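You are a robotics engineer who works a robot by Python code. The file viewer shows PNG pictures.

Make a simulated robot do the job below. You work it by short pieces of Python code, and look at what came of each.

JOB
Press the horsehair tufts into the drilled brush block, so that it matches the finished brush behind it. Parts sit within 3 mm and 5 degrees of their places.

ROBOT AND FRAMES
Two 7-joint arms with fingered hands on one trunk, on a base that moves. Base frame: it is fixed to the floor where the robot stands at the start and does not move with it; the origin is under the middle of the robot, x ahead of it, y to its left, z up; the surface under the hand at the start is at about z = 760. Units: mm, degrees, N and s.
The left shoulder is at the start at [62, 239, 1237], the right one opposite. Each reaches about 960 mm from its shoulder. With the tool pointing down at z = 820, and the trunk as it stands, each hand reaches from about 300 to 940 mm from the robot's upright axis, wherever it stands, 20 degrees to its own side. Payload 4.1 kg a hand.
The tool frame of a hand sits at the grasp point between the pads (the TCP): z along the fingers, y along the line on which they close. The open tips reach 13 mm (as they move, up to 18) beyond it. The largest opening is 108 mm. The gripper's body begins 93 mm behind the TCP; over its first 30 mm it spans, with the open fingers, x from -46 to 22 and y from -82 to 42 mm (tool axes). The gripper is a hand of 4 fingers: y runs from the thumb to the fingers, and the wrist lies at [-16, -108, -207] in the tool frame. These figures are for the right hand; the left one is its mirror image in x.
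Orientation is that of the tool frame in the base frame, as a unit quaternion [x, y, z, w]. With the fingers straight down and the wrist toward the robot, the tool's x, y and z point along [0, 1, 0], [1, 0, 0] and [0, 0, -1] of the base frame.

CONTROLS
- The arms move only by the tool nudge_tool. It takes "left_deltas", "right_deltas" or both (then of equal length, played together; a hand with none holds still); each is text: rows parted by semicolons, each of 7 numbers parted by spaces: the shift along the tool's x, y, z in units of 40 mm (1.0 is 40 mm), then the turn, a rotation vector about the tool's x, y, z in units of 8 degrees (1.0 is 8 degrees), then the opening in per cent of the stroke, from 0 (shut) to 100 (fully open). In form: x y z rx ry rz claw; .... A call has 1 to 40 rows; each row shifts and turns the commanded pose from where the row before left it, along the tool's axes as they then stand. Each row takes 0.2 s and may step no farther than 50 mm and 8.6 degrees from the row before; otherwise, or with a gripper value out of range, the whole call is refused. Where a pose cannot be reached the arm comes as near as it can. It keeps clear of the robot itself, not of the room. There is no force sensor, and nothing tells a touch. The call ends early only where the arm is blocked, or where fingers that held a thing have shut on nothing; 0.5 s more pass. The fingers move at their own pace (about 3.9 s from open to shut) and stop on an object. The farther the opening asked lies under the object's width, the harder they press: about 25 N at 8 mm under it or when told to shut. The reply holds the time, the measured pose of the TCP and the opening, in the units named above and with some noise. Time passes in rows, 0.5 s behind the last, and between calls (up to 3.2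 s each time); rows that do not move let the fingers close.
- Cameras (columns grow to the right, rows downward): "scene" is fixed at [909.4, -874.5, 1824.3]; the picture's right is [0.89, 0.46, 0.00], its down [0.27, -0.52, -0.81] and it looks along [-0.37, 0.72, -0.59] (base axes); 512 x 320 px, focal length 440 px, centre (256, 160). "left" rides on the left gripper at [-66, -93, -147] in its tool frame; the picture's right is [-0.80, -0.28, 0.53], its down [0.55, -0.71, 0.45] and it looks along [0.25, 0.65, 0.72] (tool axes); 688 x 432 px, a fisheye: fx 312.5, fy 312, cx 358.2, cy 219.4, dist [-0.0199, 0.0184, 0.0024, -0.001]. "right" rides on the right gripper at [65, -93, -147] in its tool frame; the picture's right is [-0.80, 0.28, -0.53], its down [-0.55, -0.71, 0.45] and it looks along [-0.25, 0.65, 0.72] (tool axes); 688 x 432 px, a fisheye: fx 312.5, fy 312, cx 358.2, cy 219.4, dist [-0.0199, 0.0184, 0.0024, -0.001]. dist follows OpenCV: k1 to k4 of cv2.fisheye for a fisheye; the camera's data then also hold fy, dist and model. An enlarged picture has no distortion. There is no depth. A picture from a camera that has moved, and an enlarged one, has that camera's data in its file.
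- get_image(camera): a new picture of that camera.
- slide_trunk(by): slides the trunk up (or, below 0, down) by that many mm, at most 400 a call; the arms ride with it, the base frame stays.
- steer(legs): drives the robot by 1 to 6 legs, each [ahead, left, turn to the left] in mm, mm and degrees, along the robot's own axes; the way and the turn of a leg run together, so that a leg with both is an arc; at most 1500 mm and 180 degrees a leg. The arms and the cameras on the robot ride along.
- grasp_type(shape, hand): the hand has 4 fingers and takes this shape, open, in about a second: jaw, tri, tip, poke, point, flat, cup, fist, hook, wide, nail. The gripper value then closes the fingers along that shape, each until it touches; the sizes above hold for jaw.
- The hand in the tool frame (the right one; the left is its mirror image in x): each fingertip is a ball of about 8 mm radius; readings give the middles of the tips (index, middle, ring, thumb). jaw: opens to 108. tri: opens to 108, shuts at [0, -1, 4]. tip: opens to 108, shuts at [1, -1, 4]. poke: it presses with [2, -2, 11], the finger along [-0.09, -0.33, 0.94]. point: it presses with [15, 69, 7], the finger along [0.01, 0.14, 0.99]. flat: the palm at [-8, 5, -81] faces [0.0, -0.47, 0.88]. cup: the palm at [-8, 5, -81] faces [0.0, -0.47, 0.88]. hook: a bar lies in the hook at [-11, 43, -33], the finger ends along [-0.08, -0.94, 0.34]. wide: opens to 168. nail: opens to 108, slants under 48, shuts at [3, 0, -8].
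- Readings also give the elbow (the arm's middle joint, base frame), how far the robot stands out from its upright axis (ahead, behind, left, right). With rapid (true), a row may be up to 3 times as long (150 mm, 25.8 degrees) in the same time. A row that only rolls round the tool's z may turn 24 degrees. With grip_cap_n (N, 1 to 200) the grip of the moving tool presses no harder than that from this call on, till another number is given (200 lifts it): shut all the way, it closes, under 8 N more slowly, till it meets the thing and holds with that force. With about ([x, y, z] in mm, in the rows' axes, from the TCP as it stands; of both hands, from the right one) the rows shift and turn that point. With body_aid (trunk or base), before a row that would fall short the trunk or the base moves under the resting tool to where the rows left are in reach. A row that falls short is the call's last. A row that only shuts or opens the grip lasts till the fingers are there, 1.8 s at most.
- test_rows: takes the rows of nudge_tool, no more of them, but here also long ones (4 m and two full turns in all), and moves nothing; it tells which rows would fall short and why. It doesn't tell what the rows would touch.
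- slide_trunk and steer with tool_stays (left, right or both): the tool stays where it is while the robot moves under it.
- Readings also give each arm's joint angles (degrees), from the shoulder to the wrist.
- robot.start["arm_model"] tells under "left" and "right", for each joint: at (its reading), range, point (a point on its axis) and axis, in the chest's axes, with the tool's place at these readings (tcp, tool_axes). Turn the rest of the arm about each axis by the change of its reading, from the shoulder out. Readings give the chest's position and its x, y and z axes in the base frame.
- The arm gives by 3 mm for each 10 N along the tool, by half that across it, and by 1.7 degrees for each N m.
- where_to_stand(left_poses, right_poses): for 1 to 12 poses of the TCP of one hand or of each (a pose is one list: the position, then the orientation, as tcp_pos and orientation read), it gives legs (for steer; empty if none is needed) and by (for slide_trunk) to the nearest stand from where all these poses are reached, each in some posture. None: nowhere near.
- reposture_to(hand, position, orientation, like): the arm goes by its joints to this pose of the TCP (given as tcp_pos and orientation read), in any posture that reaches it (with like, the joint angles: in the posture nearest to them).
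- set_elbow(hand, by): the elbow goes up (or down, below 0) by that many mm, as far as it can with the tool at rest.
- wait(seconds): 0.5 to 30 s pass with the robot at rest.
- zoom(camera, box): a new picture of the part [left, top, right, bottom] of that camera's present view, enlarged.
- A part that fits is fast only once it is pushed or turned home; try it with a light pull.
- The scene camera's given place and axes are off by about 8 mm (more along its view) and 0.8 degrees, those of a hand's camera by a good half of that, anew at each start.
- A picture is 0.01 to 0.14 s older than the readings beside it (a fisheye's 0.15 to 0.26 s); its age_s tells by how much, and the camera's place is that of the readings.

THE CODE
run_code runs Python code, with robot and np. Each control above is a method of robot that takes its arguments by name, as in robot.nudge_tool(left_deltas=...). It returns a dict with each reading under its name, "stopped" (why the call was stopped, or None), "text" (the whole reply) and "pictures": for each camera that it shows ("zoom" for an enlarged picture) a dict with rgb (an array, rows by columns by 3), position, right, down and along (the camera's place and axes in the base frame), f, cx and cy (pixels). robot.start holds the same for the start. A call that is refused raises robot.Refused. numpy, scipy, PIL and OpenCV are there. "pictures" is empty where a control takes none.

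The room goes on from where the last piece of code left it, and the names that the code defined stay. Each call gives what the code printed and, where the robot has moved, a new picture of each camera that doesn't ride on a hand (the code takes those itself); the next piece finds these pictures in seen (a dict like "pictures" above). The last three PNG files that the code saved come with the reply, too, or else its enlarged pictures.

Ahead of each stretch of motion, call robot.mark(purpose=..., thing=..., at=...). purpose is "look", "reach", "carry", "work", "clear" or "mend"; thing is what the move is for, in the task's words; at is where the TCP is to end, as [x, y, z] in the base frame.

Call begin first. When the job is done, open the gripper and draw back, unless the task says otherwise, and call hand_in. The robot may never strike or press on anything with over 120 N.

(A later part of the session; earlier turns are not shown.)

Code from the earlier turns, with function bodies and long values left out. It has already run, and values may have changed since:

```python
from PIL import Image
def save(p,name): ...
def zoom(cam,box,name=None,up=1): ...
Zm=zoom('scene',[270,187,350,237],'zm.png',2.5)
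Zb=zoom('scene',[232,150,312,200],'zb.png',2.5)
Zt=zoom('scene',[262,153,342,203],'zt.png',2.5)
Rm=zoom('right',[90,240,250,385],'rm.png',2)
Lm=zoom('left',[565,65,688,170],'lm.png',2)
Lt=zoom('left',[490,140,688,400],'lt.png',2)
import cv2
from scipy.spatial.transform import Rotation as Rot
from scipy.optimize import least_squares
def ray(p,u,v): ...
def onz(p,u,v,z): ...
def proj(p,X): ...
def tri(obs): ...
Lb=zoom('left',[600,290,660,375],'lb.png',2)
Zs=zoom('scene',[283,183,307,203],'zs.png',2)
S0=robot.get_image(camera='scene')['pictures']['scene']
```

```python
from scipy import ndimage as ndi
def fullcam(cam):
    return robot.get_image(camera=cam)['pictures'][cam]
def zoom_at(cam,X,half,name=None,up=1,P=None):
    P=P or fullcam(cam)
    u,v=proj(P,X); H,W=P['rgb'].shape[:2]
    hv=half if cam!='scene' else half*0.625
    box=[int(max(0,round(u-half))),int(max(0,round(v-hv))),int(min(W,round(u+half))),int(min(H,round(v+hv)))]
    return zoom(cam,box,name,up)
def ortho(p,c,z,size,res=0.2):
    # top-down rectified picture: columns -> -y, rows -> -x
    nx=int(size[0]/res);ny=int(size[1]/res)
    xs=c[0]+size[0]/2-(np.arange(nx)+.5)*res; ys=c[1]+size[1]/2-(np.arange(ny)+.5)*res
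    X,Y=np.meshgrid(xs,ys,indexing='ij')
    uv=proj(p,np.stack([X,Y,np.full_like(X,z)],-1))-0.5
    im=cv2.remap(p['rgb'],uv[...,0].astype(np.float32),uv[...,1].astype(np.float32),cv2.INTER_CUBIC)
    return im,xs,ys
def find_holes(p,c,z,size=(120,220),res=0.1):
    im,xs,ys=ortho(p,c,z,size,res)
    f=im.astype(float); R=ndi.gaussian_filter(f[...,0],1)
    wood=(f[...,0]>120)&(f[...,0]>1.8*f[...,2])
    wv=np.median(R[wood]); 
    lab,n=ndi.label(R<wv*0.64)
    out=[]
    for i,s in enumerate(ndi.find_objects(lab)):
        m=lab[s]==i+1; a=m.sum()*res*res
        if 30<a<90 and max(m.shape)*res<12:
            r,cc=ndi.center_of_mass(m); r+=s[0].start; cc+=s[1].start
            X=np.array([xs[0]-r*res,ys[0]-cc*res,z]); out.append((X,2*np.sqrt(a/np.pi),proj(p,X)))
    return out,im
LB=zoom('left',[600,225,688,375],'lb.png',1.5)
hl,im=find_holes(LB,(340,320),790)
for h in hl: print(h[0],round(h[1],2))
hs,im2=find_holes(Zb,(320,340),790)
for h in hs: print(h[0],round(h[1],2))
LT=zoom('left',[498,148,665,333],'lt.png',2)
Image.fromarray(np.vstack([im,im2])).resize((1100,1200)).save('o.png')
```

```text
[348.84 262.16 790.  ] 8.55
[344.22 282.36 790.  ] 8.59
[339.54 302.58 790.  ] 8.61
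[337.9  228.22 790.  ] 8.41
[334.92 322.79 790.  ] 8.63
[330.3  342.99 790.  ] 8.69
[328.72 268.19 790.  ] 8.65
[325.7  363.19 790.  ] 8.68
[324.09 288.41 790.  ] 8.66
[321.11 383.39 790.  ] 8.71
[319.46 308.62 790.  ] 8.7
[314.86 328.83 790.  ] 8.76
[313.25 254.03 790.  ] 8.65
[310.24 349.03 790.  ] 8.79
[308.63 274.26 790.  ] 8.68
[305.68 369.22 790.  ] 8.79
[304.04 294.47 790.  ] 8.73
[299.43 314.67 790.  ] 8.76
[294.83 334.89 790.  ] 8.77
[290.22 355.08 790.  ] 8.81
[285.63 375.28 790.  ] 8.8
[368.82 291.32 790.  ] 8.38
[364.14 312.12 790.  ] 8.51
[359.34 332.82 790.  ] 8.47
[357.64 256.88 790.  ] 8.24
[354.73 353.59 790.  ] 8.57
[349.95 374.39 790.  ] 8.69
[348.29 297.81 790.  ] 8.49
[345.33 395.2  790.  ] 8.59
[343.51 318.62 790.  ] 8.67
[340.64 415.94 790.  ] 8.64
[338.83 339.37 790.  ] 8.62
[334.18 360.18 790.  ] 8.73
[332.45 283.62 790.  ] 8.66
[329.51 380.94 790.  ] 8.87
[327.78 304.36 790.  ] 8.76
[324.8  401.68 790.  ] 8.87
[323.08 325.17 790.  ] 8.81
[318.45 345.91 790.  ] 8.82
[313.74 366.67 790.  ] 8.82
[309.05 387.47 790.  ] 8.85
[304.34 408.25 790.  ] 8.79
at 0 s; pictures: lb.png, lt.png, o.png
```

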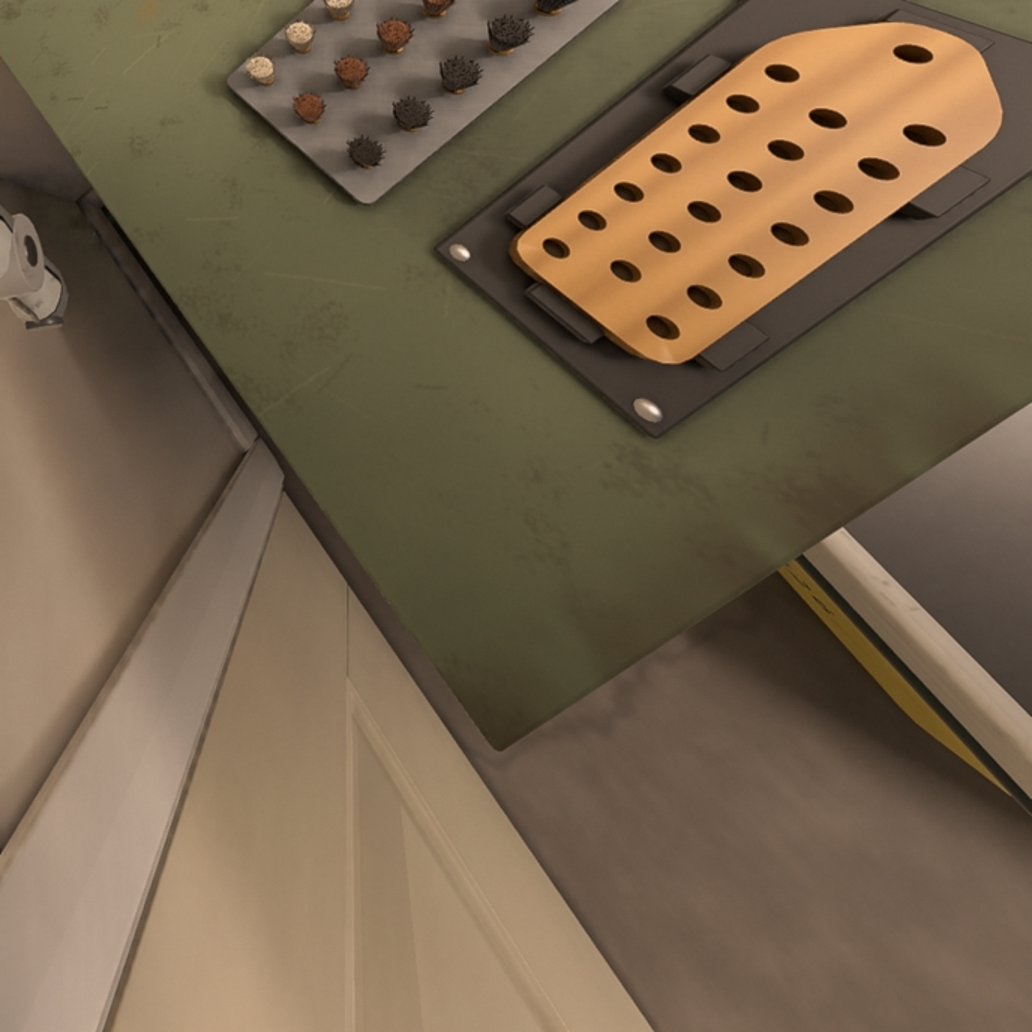

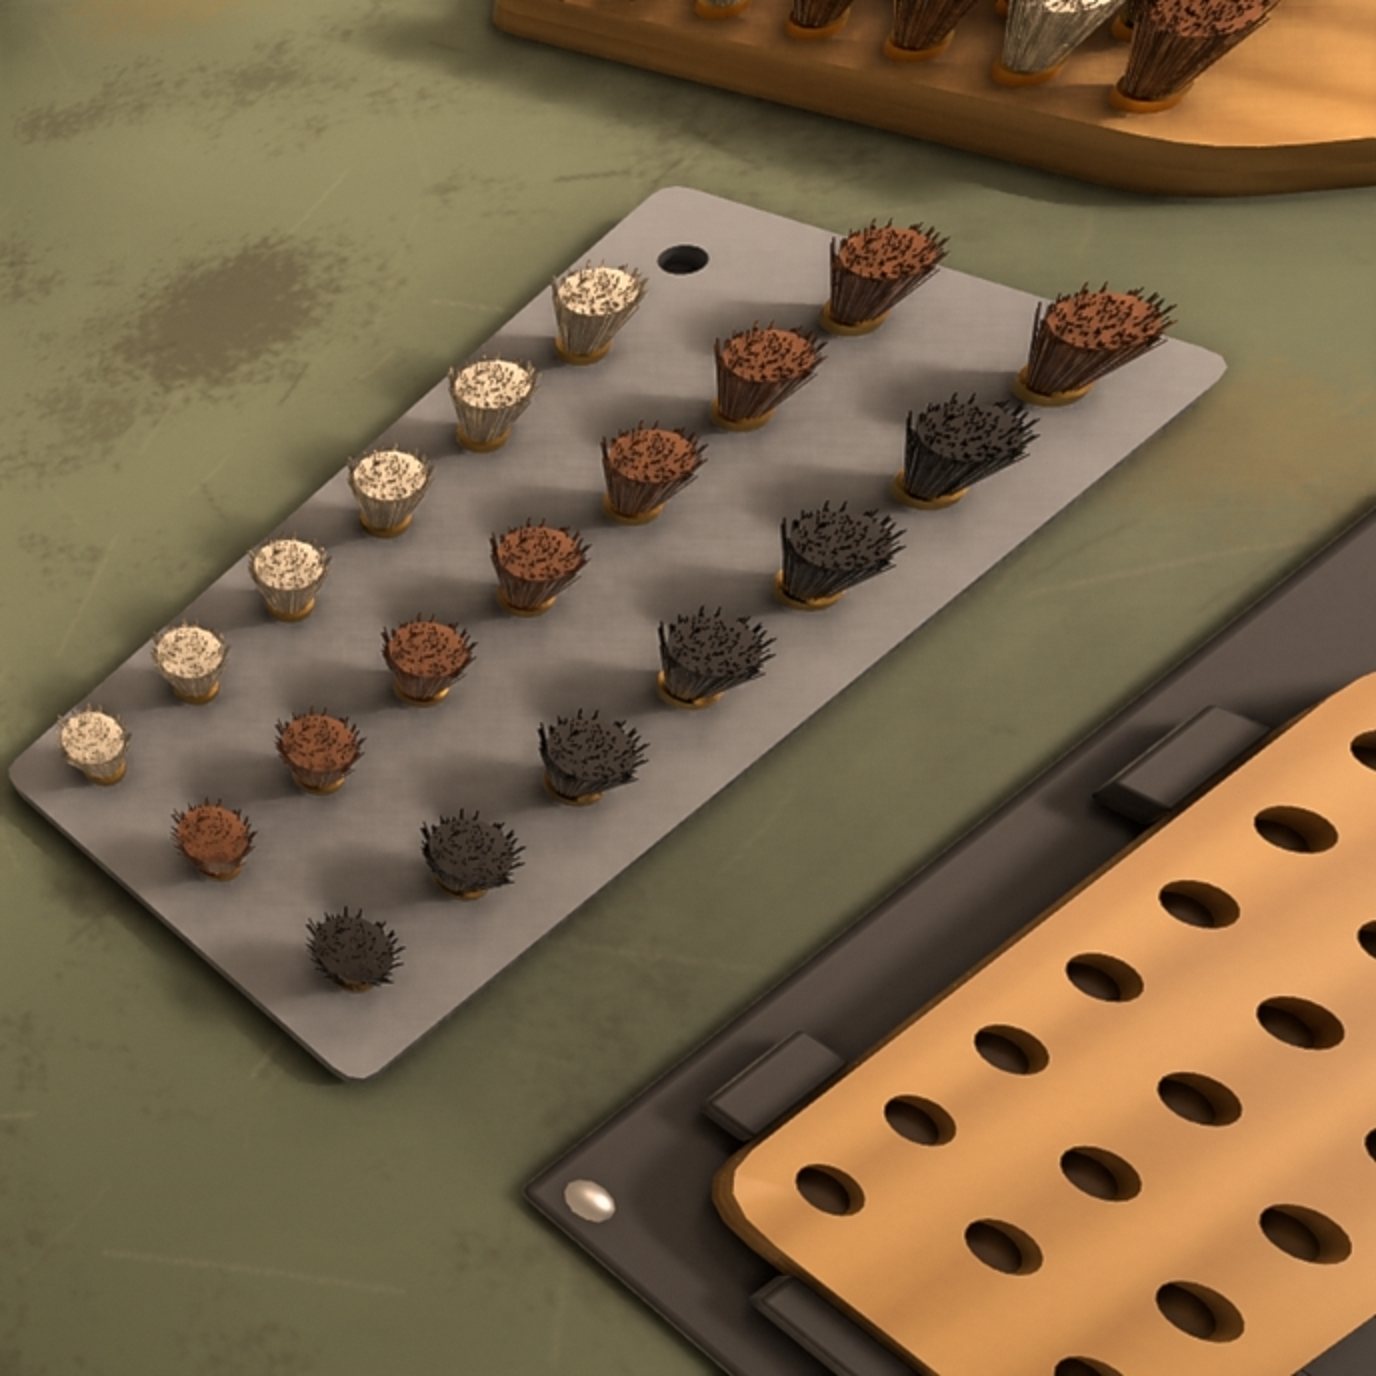

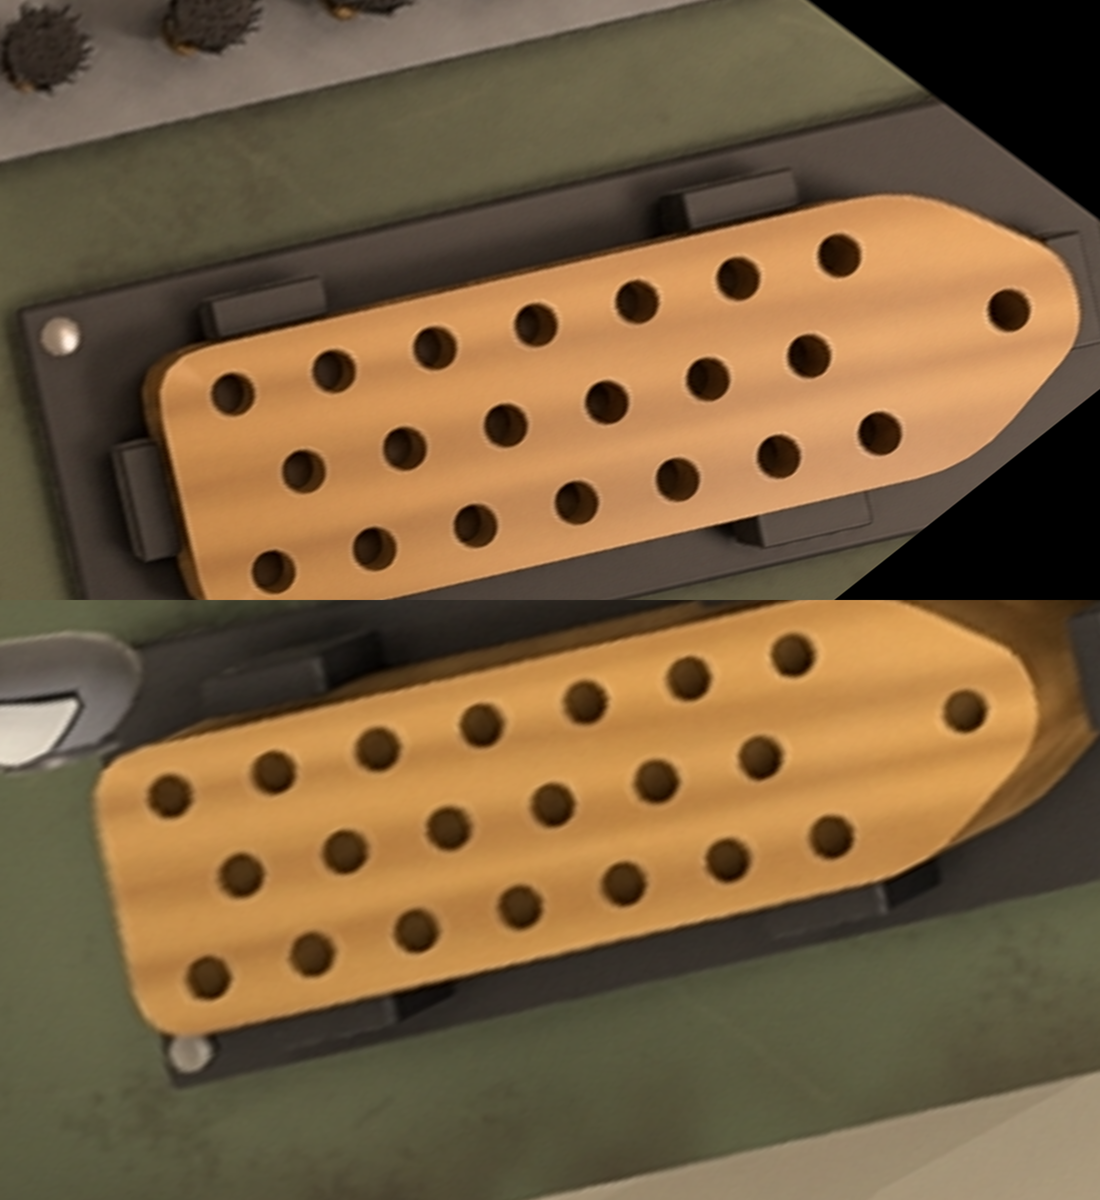

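```python
# hole naming: (row, i): row 0 = near robot, 1 = middle, 2 = far; i from nose
def hole_uv(r,i,pu=21.,pv=18.5):
    return np.array([(r-1)*pv,(i-3+(0.5 if r==1 else 0))*pu])
HK=[(r,i) for r in range(3) for i in range(6 if r==1 else 7)]
def R2(a): a=np.radians(a); return np.array([[np.cos(a),-np.sin(a)],[np.sin(a),np.cos(a)]])
def assign(hs,c,yaw=12.85):
    o={}
    for k in HK:
        q=np.array(c)+R2(yaw)@hole_uv(*k)
        d=[np.linalg.norm(h[0][:2]-q) for h in hs]
        if min(d)<5: o[k]=hs[int(np.argmin(d))][2]
    return o
oL=assign(hl,(317.2,318.7)); oS=assign(hs,(336.5,349.8)); print(len(oL),len(oS))
# tray (row,i): row 0 near robot; i from the nose end (low y)
tL={(0,6):(354,948),(0,5):(472,848),(0,4):(594,747),(0,3):(718,644),(0,2):(845,538),(0,1):(973,430),(0,0):(1105,319),
(1,6):(212,832),(1,5):(319,740),(1,4):(429,647),(1,3):(541,552),(1,2):(655,455),(1,1):(771,356),(1,0):(889,254),
(2,6):(92,737),(2,5):(190,652),(2,4):(289,564),(2,3):(390,475),(2,2):(494,384),(2,1):(601,291)}
tS={(0,6):(604,76),(0,5):(577,156),(0,4):(551,238),(0,3):(524,324),(0,2):(496,411),(0,1):(468,502),(0,0):(439,596),
(1,6):(748,98),(1,5):(725,180),(1,4):(701,263),(1,3):(676,349),(1,2):(650,438),(1,1):(624,529),(1,0):(597,624),
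(2,6):(893,121),(2,5):(872,203),(2,4):(851,288),(2,3):(829,374),(2,2):(806,463),(2,1):(782,556)}
tR={(2,1):(160,424),(1,0):(241,636),(0,0):(95,838)}
def corr(p,e):
    # e: shift (mm) and rotation (deg) in camera axes
    M=np.stack([p['right'],p['down'],p['along']],1)
    U,_,Vt=np.linalg.svd(M);M=U@Vt
    q=dict(p); q['position']=p['position']+M@e[:3]
    M2=M@Rot.from_rotvec(np.radians(e[3:6])).as_matrix()
    q['right'],q['down'],q['along']=M2.T
    return q
def res(x):
    eL,eS,eR=x[0:6],x[6:12],x[12:18]
    bx,by,bz,ba,pu,pv=x[18:24]; tx,ty,tz,ta,tu,tv,th=x[24:31]; mh=x[31:34]
    r=[eL[:3]/3,eL[3:]/.3,eS[:3]/np.array([6,6,12]),eS[3:]/.5,eR[:3]/3,eR[3:]/.3]
    for k in HK:
        X=np.r_[np.array([bx,by])+R2(ba)@hole_uv(*k,pu,pv),bz]
        r.append((proj(corr(LB,eL),X)-oL[k])/.1); r.append((proj(corr(Zb,eS),X)-oS[k])/.2)
    T=lambda k,z:np.r_[np.array([tx,ty])+R2(ta)@np.array([(k[0]-1)*tv,(k[1]-3)*tu]),z]
    for k in tL:
        r.append((proj(corr(LT,eL),T(k,tz+th))-np.array(tL[k])/2)/1)
        r.append((proj(corr(Zt,eS),T(k,tz+th))-np.array(tS[k])/2.5)/1)
    for k in tR: r.append((proj(corr(Rm,eR),T(k,tz+th))-np.array(tR[k])/2)/1.5)
    X=T((2,0),tz)
    r+=[(proj(corr(LT,eL),X)-np.array([683.5,259.5])/2)/.3,(proj(corr(Zt,eS),X)-np.array([747,742])/2.5)/.3,(proj(corr(Rm,eR),X)-np.array([395,493])/2)/.3]
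    r+=[(proj(corr(Lm,eL),mh)-np.array([1030,1240])/2)/.4,(proj(corr(Zm,eS),mh)-np.array([216,393])/2.5)/.3,(proj(corr(Rm,eR),mh)-np.array([675,911])/2)/.3]
    return np.concatenate(r)
x0=np.r_[np.zeros(18),317,318,785,12.85,21,18.5,450,340,772,12.85,34,36,28,460,140,780]
s=least_squares(res,x0); x=s.x
sd=np.sqrt(np.diag(np.linalg.inv(s.jac.T@s.jac)))
print(s.cost); 
for a,b in [(0,6),(6,12),(12,18),(18,24),(24,31),(31,34)]: print(x[a:b],sd[a:b])
X0=x.copy()
```

```text
20 20
21.813653731874584
[-3.02 -3.01  3.9  -0.23 -0.3  -0.36] [2.39 2.59 2.22 0.14 0.11 0.14]
[-10.48   0.14   1.45  -0.53  -0.48  -0.68] [4.11 3.03 9.57 0.06 0.14 0.14]
[-0.49  2.56 -1.87 -0.04 -0.02 -0.13] [2.4  2.31 2.19 0.23 0.23 0.22]
[324.48 319.46 787.39  13.38  20.87  18.34] [2.36 2.3  3.53 0.16 0.14 0.13]
[453.64 334.47 775.83  13.41  33.77  35.78  26.49] [2.3  2.3  3.61 0.17 0.23 0.25 0.31]
[462.64 138.79 781.59] [2.28 2.39 3.59]
at 0 s; pictures: none, as the robot has not moved
```

```python
eL=X0[:6].copy(); eS=X0[6:12].copy(); eR=X0[12:18].copy()
BL=X0[18:24].copy(); TR=X0[24:31].copy()
def HX(k,dz=0): return np.r_[BL[:2]+R2(BL[3])@hole_uv(*k,BL[4],BL[5]),BL[2]+dz]
def TX(k,dz=0): return np.r_[TR[:2]+R2(TR[3])@np.array([(k[0]-1)*TR[5],(k[1]-3)*TR[4]]),TR[2]+dz]
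def grid(im,res,step=5):
    im=im.copy(); H,W=im.shape[:2]
    for k in range(-40,41):
        a=int(round(W/2+k*step/res)); b=int(round(H/2+k*step/res))
        c=(255,0,0) if k==0 else (0,255,255)
        if 0<=a<W: im[::4,a]=c
        if 0<=b<H: im[b,::4]=c
    return im
pa=corr(zoom_at('left',TX((2,6),20),18),eL)
a,_,_=ortho(pa,TX((2,6)),TR[2]+26.5,(30,30),0.05)
pb=corr(zoom_at('left',HX((2,5)),15),eL)
b,_,_=ortho(pb,HX((2,5)),BL[2],(30,30),0.05)
print(pb['position']-HX((2,5)))
Image.fromarray(np.hstack([grid(a,.05),grid(b,.05)])).save('o.png')
def side(p,c,size=(40,50),res=0.05):
    # rectified onto the vertical plane through c facing the camera
    d=(np.array(c)-p['position']); d[2]=0; d/=np.linalg.norm(d); r=np.array([d[1],-d[0],0])
    a=(np.arange(int(size[0]/res))+.5)*res-size[0]/2; b=size[1]/2-(np.arange(int(size[1]/res))+.5)*res
    P=np.array(c)+a[None,:,None]*r+b[:,None,None]*np.array([0,0,1.])
    uv=(proj(p,P)-.5).astype(np.float32)
    return cv2.remap(p['rgb'],uv[...,0],uv[...,1],cv2.INTER_CUBIC)
Image.fromarray(grid(side(corr(Zs,eS),TX((1,0),15)),.05)).save('s.png')
zoom('left',[250,130,420,300],'f.png',1.5);
```

```text
[  8.14 111.71 371.95]
at 0 s; pictures: o.png, s.png, f.png
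```

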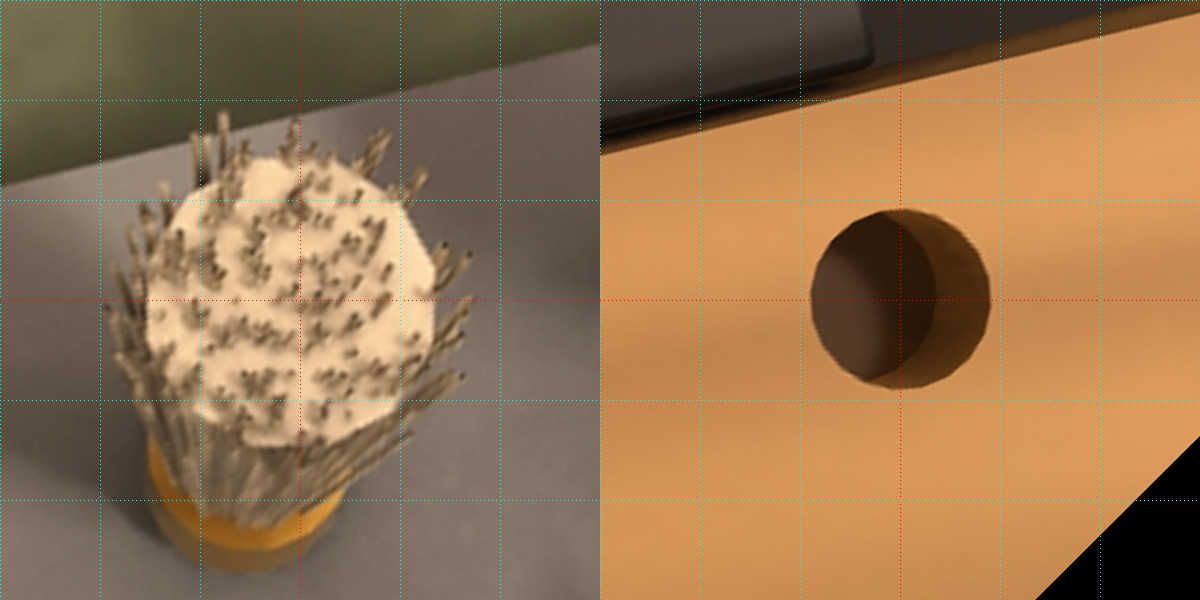

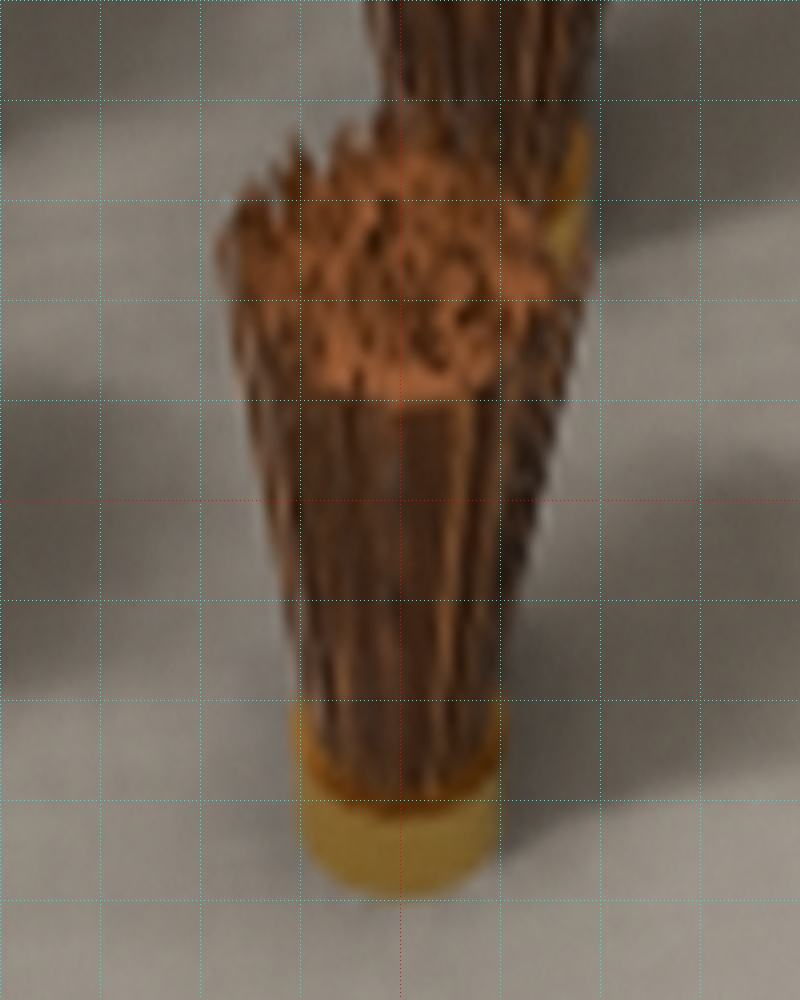

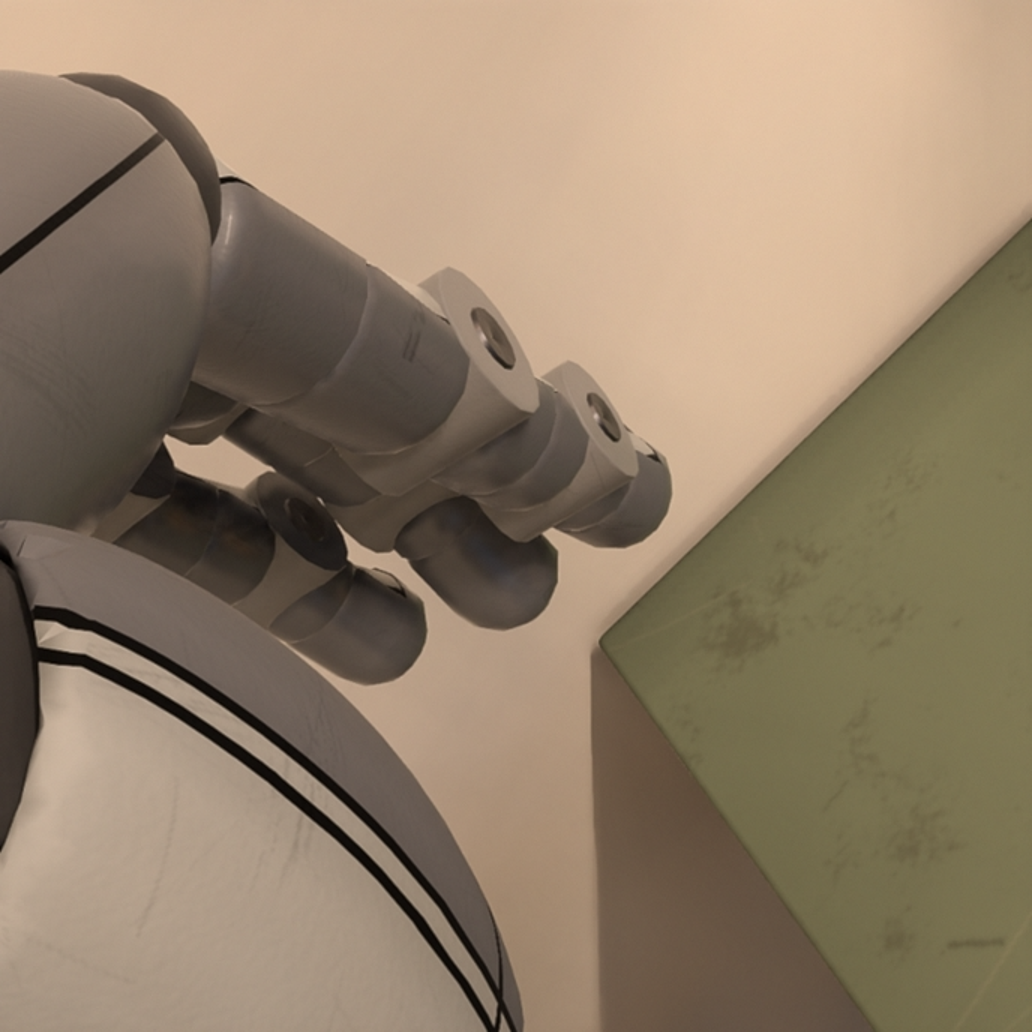

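```python
def poseof(r,h='left'): return np.array(r[h+'_tcp_pos'],float),Rot.from_quat(r[h+'_orientation']).as_matrix()
def facing(p,c,size=30,res=0.06):
    d=np.array(c)-p['position']; d/=np.linalg.norm(d)
    r=np.cross(d,[0,0,1.]); r/=np.linalg.norm(r); dn=np.cross(d,r)
    a=(np.arange(int(round(size/res)))+.5)*res-size/2
    P=np.array(c)+a[None,:,None]*r+a[:,None,None]*dn
    uv=(proj(p,P)-.5).astype(np.float32)
    return cv2.remap(p['rgb'],uv[...,0],uv[...,1],cv2.INTER_CUBIC),r,dn
g=robot.get_image(camera='left'); print(g['text']); print(g.keys())
st=robot.start
P,Rm_=poseof(st)
pc=g['pictures']['left']
print((pc['position']-P)@Rm_); 
with np.printoptions(precision=4): print(np.stack([pc['right'],pc['down'],pc['along']])@Rm_)
ims=[];FT0=[]
for t in st['left_fingertips']:
    X=P+Rm_@np.array(t)
    pz=zoom_at('left',X,28); FT0.append((pz,X))
    im,_,_=facing(corr(pz,eL),X)
    im=grid(im,.06); cv2.circle(im,(250,250),int(8/.06),(0,255,0),1); ims.append(im)
Image.fromarray(np.vstack([np.hstack(ims[:2]),np.hstack(ims[2:])])).save('o.png')
```

```text
taken
dict_keys(['stopped', 'text', 'taken', 'pictures'])
[ -65.95  -92.19 -147.08]
[[-0.7961 -0.2861  0.5332]
 [ 0.5521 -0.7041  0.4464]
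 [ 0.2477  0.6499  0.7185]]
at 0 s; pictures: o.png
```

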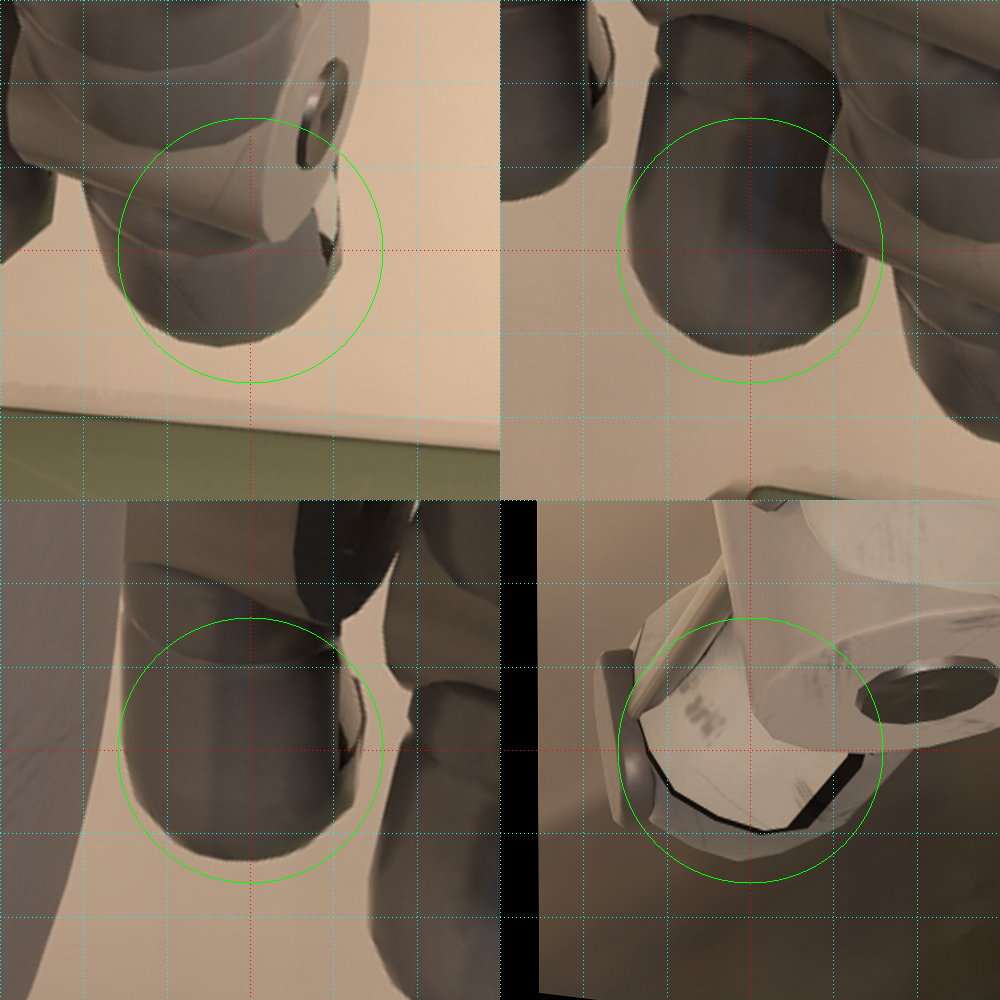

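```python
RD=np.array([[0,1,0],[1,0,0],[0,0,-1.]]).T
def Ryaw(a): return Rot.from_euler('z',a,degrees=True).as_matrix()@RD
def pose7(P,R): return [float(v) for v in np.r_[P,Rot.from_matrix(R).as_quat()]]
A0=13.4
poses=[pose7(HX(k,dz),Ryaw(A0+a)) for k,a in [((0,0),-30),((0,6),-30),((2,0),30),((2,6),30)] for dz in (25,85)]+[pose7(HX((1,0),85),Ryaw(A0)),pose7(TX((0,0),90),Ryaw(A0+30)),pose7(TX((2,6),25),Ryaw(A0-30)),pose7(TX((1,0),25),Ryaw(A0-30))]
print(robot.where_to_stand(left_poses=poses)['text'])
def rows_for(P,R,seq):
    out=[]
    for P2,R2_,c in seq:
        d=R.T@(P2-P)/40; w=Rot.from_matrix(R.T@R2_).as_rotvec(degrees=True)/8
        out.append(' '.join('%.5f'%v for v in np.r_[d,w])+' %.2f'%c); P,R=P2,R2_
    return '; '.join(out)
P,R=poseof(st)
for seq in ([(TX((0,6),25),Ryaw(A0),20),(HX((2,6),85),Ryaw(A0),20),(HX((0,6),85),Ryaw(A0),20),(HX((0,0),85),Ryaw(A0),20)],):
    print(robot.test_rows(left_deltas=rows_for(P,R,seq))['text'])
```

```text
legs: []
by: 100.0
left hand would fall short: row 2, 3, 4 (row 2: joint 4 at its end (1 is at the shoulder); short by 41.0 mm and 0.0 degrees; the last pose is in reach with the trunk moved by 100.0 mm; with body_aid the robot looks for a place from which the rows are in reach)
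left fingertips at the last pose, as now bent (base frame): [[382.0, 258.0, 869.0], [378.0, 276.0, 869.0], [375.0, 294.0, 873.0], [260.0, 245.0, 871.0]]
at 0 s; pictures: scene
```

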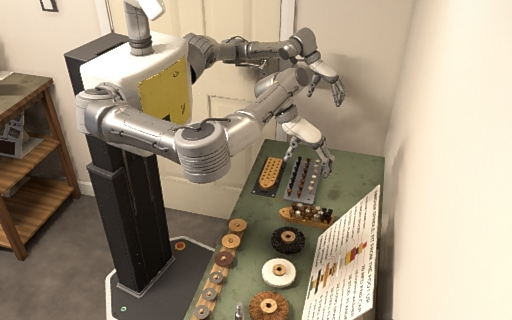

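```python
AM=st['arm_model']['left']; Q0=np.array(AM['at']); RNG=np.array(AM['range'])
CH=np.array(st['chest position']); CA=np.array(st['chest axes']).T
def fk(q):
    R=np.eye(3);t=np.zeros(3);pts=[]
    for i in range(7):
        p=np.array(AM['point'][i]);a=np.array(AM['axis'][i]);pts.append(R@p+t)
        Ri=Rot.from_rotvec(a*np.radians(q[i]-Q0[i])).as_matrix()
        t=t+R@(p-Ri@p);R=R@Ri
    return R@np.array(AM['tcp'])+t,R@np.array(AM['tool_axes']).T,pts
def ik(P,R,q,off):
    Pc=CA.T@(P-CH-off);Rc=CA.T@R
    def f(x):
        p,r,_=fk(x); return np.r_[p-Pc,Rot.from_matrix(r.T@Rc).as_rotvec(degrees=True)*3,(x-q)*0.01]
    s=least_squares(f,np.clip(q,RNG[:,0]+.1,RNG[:,1]-.1),bounds=(RNG[:,0],RNG[:,1]))
    return s.x,np.abs(s.fun[:6]).max(),CA@fk(s.x)[2][3]+CH+off
for off in ([0,0,160],[-120,0,100]):
    q=Q0.copy();off=np.array(off,float);print(off)
    for nm,P_,a in [('t06',TX((0,6),25),0),('h26',HX((2,6),25),0),('h26',HX((2,6),70),30),('h06',HX((0,6),70),-30),('h10',HX((1,0),70),0),('h00',HX((0,0),70),-30),('h20',HX((2,0),70),30),('h23',HX((2,3),70),30),('t21',TX((2,1),25),30),('t26',TX((2,6),25),-30)]:
        q,e,el=ik(P_,Ryaw(A0+a),q,off);print(nm,a,q.round(0),round(e,1),el.round(0))
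```

```text
[  0.   0. 160.]
t06 0 [-21.  18.  -3. 108.   5. -51.  20.] 0.0 [ -45.  353. 1045.]
h26 0 [-31.  14.  -5. 117.  -0. -50.  20.] 0.0 [-111.  316. 1061.]
h26 30 [-27.  -5.   1. 122. -23. -65.  36.] 0.0 [ -74.  202. 1038.]
h06 -30 [-37.  43. -15. 126.  20. -40.  11.] 0.0 [-128.  479. 1162.]
h10 0 [-31.   7. -20. 125. -18. -61.  29.] 0.0 [-108.  267. 1052.]
h00 -30 [-29.  29. -27. 129.   2. -54.  16.] 0.0 [-101.  399. 1086.]
h20 30 [-26.  -5. -19. 117. -40. -72.  54.] 0.0 [ -66.  190. 1037.]
h23 30 [-27.   1. -13. 120. -31. -70.  52.] 0.0 [ -80.  231. 1039.]
t21 30 [ -3.  -2. -12.  91. -34. -68.  61.] 0.0 [  80.  222. 1011.]
t26 -30 [  2.  63. -50.  95.  17. -19.  45.] 0.0 [  98.  570. 1200.]
[-120.    0.  100.]
t06 0 [ -5.  27.  -8. 104.   9. -62.  29.] 0.0 [-52. 409. 990.]
h26 0 [-14.  24. -10. 116.   3. -65.  31.] 0.0 [-118.  388.  986.]
h26 30 [ -9.  11.  -6. 119. -18. -85.  49.] 0.0 [-80. 308. 958.]
h06 -30 [-19.  41. -10. 127.  30. -59.   9.] 0.0 [-142.  483. 1051.]
h10 0 [ -9.  13. -19. 123. -11. -79.  34.] 0.0 [-88. 316. 960.]
h00 -30 [-10.  28. -22. 128.  13. -70.  16.] 0.0 [-92. 408. 991.]
h20 30 [ -3.   3. -20. 114. -30. -91.  57.] 0.0 [-44. 252. 951.]
h23 30 [ -6.   8. -14. 117. -24. -88.  54.] 0.0 [-63. 288. 954.]
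t21 30 [ 16.   6. -15.  82. -23. -78.  64.] 0.0 [ 84. 263. 974.]
t26 -30 [  7.  39. -12.  91.  43. -53.  -6.] 0.0 [  25.  472. 1037.]
at 0 s; pictures: none, as the robot has not moved
```

```python
import time
LOG=[]
class C: pass
S=C()
def brief(r):
    P,R=poseof(r)
    print('t',r['clock'],'tcp',P,'err',P-S.P,'rot',Rot.from_matrix(R@S.R.T).as_rotvec(degrees=True),'w',r['left_width'],'tips',r['left_fingertips'][0],r['left_fingertips'][3],'stop',r['stopped'])
def send(seq,quiet=False,**kw):
    r=robot.nudge_tool(left_deltas=rows_for(S.P,S.R,seq),**kw)
    S.P,S.R,S.c=np.array(seq[-1][0],float),seq[-1][1],seq[-1][2]; S.r=r
    LOG.append((S.P.copy(),S.R.copy(),S.c,{k:v for k,v in r.items() if k!='pictures'}))
    if not quiet: brief(r)
    if r['stopped']: print(r['text']); raise RuntimeError('stopped')
    return r
def slerp(Ra,Rb,t): return Ra@Rot.from_rotvec(Rot.from_matrix(Ra.T@Rb).as_rotvec()*t).as_matrix()
def ease(t): return 0.5-0.5*np.cos(np.pi*t)
def line(P,R=None,c=None,n=4,frm=None):
    P0,R0,c0=frm or (S.P,S.R,S.c)
    R=R0 if R is None else R; c=c0 if c is None else c
    return [(P0+(np.array(P)-P0)*ease(i/n),slerp(R0,R,ease(i/n)),c) for i in range(1,n+1)]
def W(mm): return mm/108*100
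tgt=TX((0,6),120)
robot.mark(purpose='reach',thing='black horsehair tuft',at=[float(v) for v in TX((0,6),27)])
r=robot.slide_trunk(by=160,tool_stays='left'); print(r['text'])
r=robot.grasp_type(shape='tip',hand='left'); print(r['text'])
S.P,S.R=poseof(r); S.c=100; S.r=r
save(fullcam('left'),'l.png')
```

```text
clock: 3.0
left_tcp_pos: [428.7, 539.0, 1009.7]
left_orientation: [0.706, 0.708, -0.001, 0.0]
left_width: 107.3
left_shape: jaw
left_fingertips: [[-9.7, 60.5, 3.6], [10.3, 60.1, 3.6], [28.5, 62.5, 0.0], [6.8, -62.0, 2.3]]
left_joint angles: [-21.5, 52.4, 11.9, 123.5, 45.8, -62.7, 15.2]
left_elbow: [-20.2, 542.7, 1178.0]
right_tcp_pos: [566.6, 42.6, 1246.4]
right_orientation: [0.707, 0.707, -0.002, 0.0]
right_width: 107.8
right_shape: jaw
right_fingertips: [[9.1, 60.4, 3.9], [-9.6, 62.5, 2.8], [-28.1, 61.9, -0.8], [-7.2, -60.7, 2.5]]
right_joint angles: [93.2, 35.2, -69.7, 103.9, -117.9, 90.9, -93.2]
right_elbow: [462.3, -304.7, 1475.1]
trunk travel left (down, up): [-902.0, 38.0]
robot x, y, heading: [-1.5, 0.8, -0.1]
stands out: [648.0, 289.0, 624.0, 363.0]
chest position: [4.1, 2.3, 1394.5]
chest axes: [[1.0, 0.0, -0.003], [0.0, 1.0, -0.0018], [0.003, 0.0018, 1.0]]
clock: 3.9
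left_tcp_pos: [428.5, 539.1, 1010.0]
left_orientation: [0.706, 0.708, -0.001, 0.0]
left_width: 101.1
left_shape: tip
left_fingertips: [[-1.4, 60.5, 2.5], [10.0, -3.6, -45.3], [27.3, -8.0, -56.7], [6.8, -62.0, 2.3]]
left_joint angles: [-21.5, 52.4, 11.9, 123.6, 45.8, -62.7, 15.2]
left_elbow: [-22.2, 543.6, 1176.2]
right_tcp_pos: [566.5, 42.6, 1246.7]
right_orientation: [0.707, 0.707, -0.002, 0.0]
right_width: 107.8
right_shape: jaw
right_fingertips: [[9.1, 60.4, 3.9], [-9.6, 62.5, 2.8], [-28.1, 61.9, -0.8], [-7.2, -60.7, 2.5]]
right_joint angles: [93.2, 35.2, -69.7, 103.8, -117.9, 90.9, -93.2]
right_elbow: [463.3, -310.0, 1474.8]
trunk travel left (down, up): [-902.0, 38.0]
robot x, y, heading: [-1.5, 0.8, -0.1]
stands out: [648.0, 289.0, 624.0, 363.0]
chest position: [4.0, 2.4, 1394.6]
chest axes: [[1.0, 0.0, -0.0029], [0.0, 1.0, -0.0019], [0.0029, 0.0019, 1.0]]
at 4 s; pictures: scene, l.png
```

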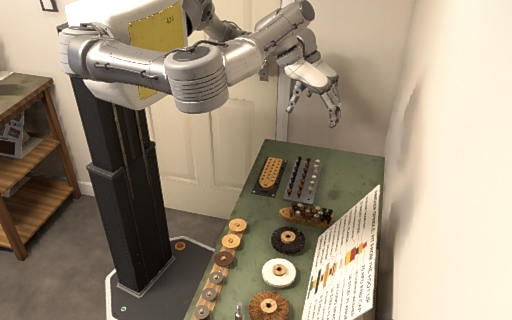

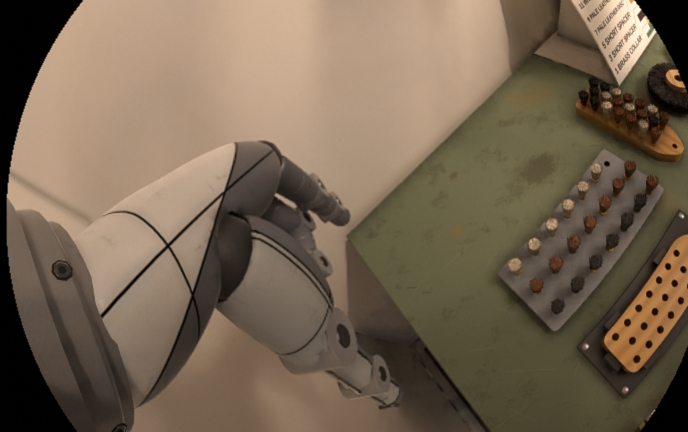

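```python
def circle_fit(p,X,rad=4.5,search=1.5,ch=0,minfrac=0.45,sign=1):
    # fit the rim of a dark hole lying in the plane z=X[2]; returns centre, radius, inlier share
    im=p['rgb'][...,ch].astype(np.float32); c=np.array(X,float)
    an=np.linspace(0,2*np.pi,72,endpoint=False); D=np.stack([np.cos(an),np.sin(an),0*an],1)
    for sr in (search,0.6):
        rs=np.arange(rad-sr-.3,rad+sr+.3,0.04)
        uv=(proj(p,c+D[:,None,:]*rs[None,:,None])-.5).astype(np.float32)
        if uv.min()<1 or uv[...,0].max()>im.shape[1]-2 or uv[...,1].max()>im.shape[0]-2: return None
        v=cv2.remap(im,uv[...,0],uv[...,1],cv2.INTER_CUBIC)
        g=sign*ndi.gaussian_filter1d(v,2.5,axis=1,order=1); j=g.argmax(1); s=g.max(1)
        pts=(c+D*rs[j][:,None])[:,:2]; ok=s>0.3*np.percentile(s,80)
        # vote
        gx=np.arange(-sr,sr+.01,0.1); G=np.stack(np.meshgrid(gx,gx),-1).reshape(-1,2)+c[:2]
        d=np.linalg.norm(pts[ok][None]-G[:,None],axis=2)-rad
        c0=G[np.exp(-(d/.15)**2).sum(1).argmax()]
        inl=ok&(np.abs(np.linalg.norm(pts-c0,axis=1)-rad)<.25)
        if inl.mean()<minfrac: return None
        f=least_squares(lambda x:np.r_[np.linalg.norm(pts[inl]-x[:2],axis=1)-x[2],(x[2]-rad)*1.0],np.r_[c0,rad],loss='soft_l1',f_scale=.05)
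        c=np.r_[f.x[:2],c[2]]
    return c,f.x[2],inl.mean(),np.std(f.fun)
def zoom_pts(Pn,Pc,Xs,pad=8,cam='left'):
    uv=proj(Pc,np.array(Xs)); H,W_=Pn['rgb'].shape[:2]
    box=[int(max(0,uv[:,0].min()-pad)),int(max(0,uv[:,1].min()-pad)),int(min(W_,uv[:,0].max()+pad+1)),int(min(H,uv[:,1].max()+pad+1))]
    return zoom(cam,box)
def inview(Pc,X,m=12):
    u,v=proj(Pc,X); return m<u<688-m and m<v<432-m and np.hypot(u-358,v-219)<335
def bearing(p,X):
    d=np.array(X)-p['position']; d=np.array([d@p['right'],d@p['down'],d@p['along']]); return d/np.linalg.norm(d)
filled=set(); empty={(2,0)}
NOSE=-3*20.87-29.5
def NX(): return np.r_[BL[:2]+R2(BL[3])@np.array([0,NOSE]),BL[2]]
def LM(k): return HX(k[1]) if k[0]=='h' else TX(k[1]) if k[0]=='t' else NX()
def observe(e=None,search=1.5):
    e=eL if e is None else e
    Pn=fullcam('left'); Pc=corr(Pn,e); obs={}
    ks=[('h',k) for k in HK if k not in filled]+[('t',k) for k in empty]+[('n',0)]
    ks=[k for k in ks if inview(Pc,LM(k))]
    while ks:
        u0=proj(Pc,LM(ks[0])); grp=[k for k in ks if np.abs(proj(Pc,LM(k))-u0).max()<55]; ks=[k for k in ks if k not in grp]
        pts=[LM(k)+np.array([a,b,0]) for k in grp for a in(-7,7) for b in(-7,7)]
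        pz=corr(zoom_pts(Pn,Pc,pts,4),e)
        for k in grp:
            f=circle_fit(pz,LM(k),RAD[k[0]],search=search if k[0]!='n' else max(search,NS))
            if f and f[3]<0.09: obs[k]=(bearing(pz,f[0]),f[0]-LM(k),f[1],f[2])
    return {'cam':{k:v for k,v in Pn.items()},'obs':obs,'P':poseof(S.r)[0],'R':poseof(S.r)[1],'cP':S.P.copy(),'cR':S.R.copy(),'tips':np.array(S.r['left_fingertips'])}
RAD={'h':4.48,'t':4.75,'n':4.48}; NS=2.5
print([(h[0]-np.array([317.3,318.7,790]))[:2]@R2(12.85) for h in hl][3])
NOSE=-93.3
t0=time.time(); V0=observe(search=2.5); print(time.time()-t0)
for k,o in V0['obs'].items(): print(k,o[1],round(o[2],2),round(o[3],2))
VIEWS=[V0]
r=send(line(TX((0,6),60),Ryaw(A0),W(24),n=16))
print(r['text'])
save(fullcam('left'),'l.png')
```

```text
[ -0.04 -92.79]
7.603130340576172
('h', (0, 3)) [-0.05 -0.01  0.  ] 4.41 0.97
('h', (0, 4)) [-0.08 -0.01  0.  ] 4.41 0.99
('h', (0, 5)) [-0.05 -0.02  0.  ] 4.42 0.97
('h', (0, 6)) [-0.09 -0.01  0.  ] 4.42 0.92
('h', (1, 1)) [-0.01 -0.02  0.  ] 4.4 0.97
('h', (1, 2)) [-0.02 -0.03  0.  ] 4.38 0.93
('h', (1, 3)) [-0.05 -0.04  0.  ] 4.4 0.94
('h', (1, 4)) [-0.02 -0.02  0.  ] 4.39 0.99
('h', (1, 5)) [-0.05 -0.02  0.  ] 4.4 0.96
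('h', (2, 1)) [ 0.   -0.02  0.  ] 4.41 0.89
('h', (2, 2)) [ 0.01 -0.01  0.  ] 4.4 0.9
('h', (2, 3)) [-0.01 -0.02  0.  ] 4.4 0.93
('h', (2, 4)) [-0.03 -0.02  0.  ] 4.39 0.83
('h', (2, 5)) [-0.04  0.01  0.  ] 4.41 0.94
('h', (2, 6)) [ 0.03 -0.01  0.  ] 4.5 1.0
('t', (2, 0)) [0.11 0.18 0.  ] 4.89 0.74
t 10.8 tcp [393.8 423.5 837.9] err [-1.54 -1.21  2.07] rot [-0. -0. -0.] w 23.4 tips [-0.9, 18.8, 3.8] [1.3, -21.4, 3.1] stop None
clock: 10.8
left_tcp_pos: [393.8, 423.5, 837.9]
left_orientation: [0.62, 0.785, 0.0, 0.0]
left_width: 23.4
left_shape: tip
left_fingertips: [[-0.9, 18.8, 3.8], [10.1, -3.5, -50.2], [26.7, -8.0, -59.7], [1.3, -21.4, 3.1]]
left_joint angles: [-22.4, 23.1, -4.8, 114.9, 5.8, -55.3, 25.2]
left_elbow: [-53.7, 381.9, 1059.2]
right_tcp_pos: [566.5, 42.7, 1246.8]
right_orientation: [0.707, 0.707, -0.002, 0.0]
right_width: 107.8
right_shape: jaw
right_fingertips: [[9.1, 60.4, 3.9], [-9.6, 62.5, 2.8], [-28.1, 61.9, -0.8], [-7.2, -60.7, 2.5]]
right_joint angles: [93.3, 35.0, -69.7, 103.7, -117.9, 90.9, -93.2]
right_elbow: [464.0, -308.5, 1473.3]
left joints allow a turn about the tool's z of: [300.0, -70.0]
trunk travel left (down, up): [-902.0, 38.0]
robot x, y, heading: [-1.5, 0.8, -0.1]
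stands out: [648.0, 289.0, 479.0, 363.0]
chest position: [4.4, 2.0, 1395.1]
chest axes: [[1.0, 0.0, -0.0028], [0.0, 1.0, -0.0012], [0.0028, 0.0012, 1.0]]
at 11 s; pictures: scene, l.png
```

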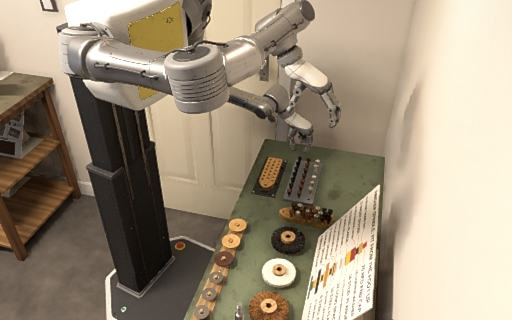

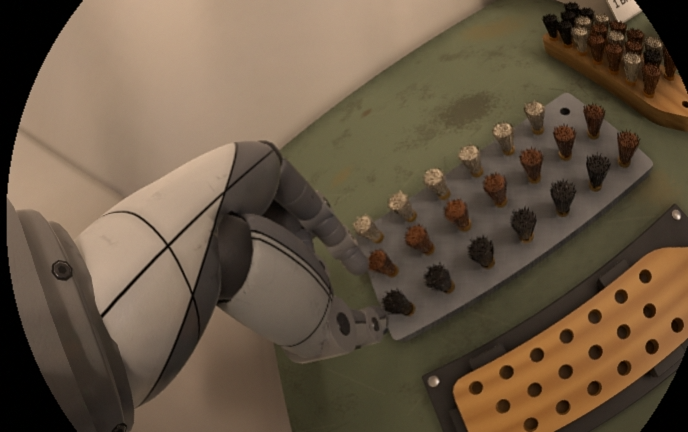

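```python
S.P=poseof(S.r)[0]
RAD={'h':4.42,'t':4.9,'n':4.42}
V1=observe(search=3.0); VIEWS.append(V1)
for k,o in V1['obs'].items(): print(k,o[1],round(o[2],2),round(o[3],2))
def tipviews(name='o.png',e=None,size=30):
    e=eL if e is None else e
    P,R=poseof(S.r); Pn=fullcam('left');Pc=corr(Pn,e); ims=[]
    Xs=[P+R@np.array(S.r['left_fingertips'][i]) for i in (3,0)]
    pz=zoom_pts(Pn,Pc,Xs,30)
    for X in Xs:
        im,_,_=facing(corr(pz,e),X); im=grid(im,.06); cv2.circle(im,(250,250),int(8/.06),(0,255,0),1); ims.append(im)
    Image.fromarray(np.hstack(ims)).save(name); return pz
pz1=tipviews()
Pn=fullcam('left')
pt1=zoom_pts(Pn,corr(Pn,eL),[TX((0,6),0),TX((0,6),60),TX((2,5),30),TX((0,5))],25); Image.fromarray(pt1['rgb']).resize((1100,1100),Image.BICUBIC).save('z.png')
Sc=corr(S0,eS)
def scene_at(X,half=30,name='s.png',up=2):
    u,v=proj(corr(S0,eS),X); 
    return corr(zoom('scene',[int(round(u-half)),int(round(v-half*.625)),int(round(u+half)),int(round(v+half*.625))],name,up),eS)
ps=scene_at(S.P+[0,0,10],45)
```

```text
('h', (0, 0)) [-1.23 -0.64  0.  ] 4.46 1.0
('h', (0, 1)) [-1.25 -0.63  0.  ] 4.45 1.0
('h', (0, 2)) [-1.29 -0.63  0.  ] 4.45 1.0
('h', (1, 0)) [-1.2  -0.64  0.  ] 4.45 1.0
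('h', (1, 1)) [-1.23 -0.62  0.  ] 4.46 1.0
('h', (2, 0)) [-1.12 -0.63  0.  ] 4.46 1.0
('h', (0, 3)) [-1.26 -0.6   0.  ] 4.49 0.97
('h', (0, 4)) [-1.29 -0.6   0.  ] 4.49 0.86
('h', (1, 2)) [-1.21 -0.58  0.  ] 4.49 1.0
('h', (1, 3)) [-1.24 -0.57  0.  ] 4.49 1.0
('h', (2, 3)) [-1.17 -0.55  0.  ] 4.49 1.0
('h', (1, 4)) [-1.27 -0.59  0.  ] 4.49 0.94
('h', (1, 5)) [-1.29 -0.58  0.  ] 4.49 0.97
('h', (2, 4)) [-1.19 -0.55  0.  ] 4.49 1.0
('h', (2, 5)) [-1.23 -0.53  0.  ] 4.49 1.0
('h', (2, 1)) [-1.1 -0.6  0. ] 4.5 1.0
('h', (2, 2)) [-1.14 -0.57  0.  ] 4.5 1.0
('h', (2, 6)) [-1.25 -0.54  0.  ] 4.5 1.0
('t', (2, 0)) [-0.51 -0.4   0.  ] 4.92 1.0
at 11 s; pictures: o.png, z.png, s.png
```

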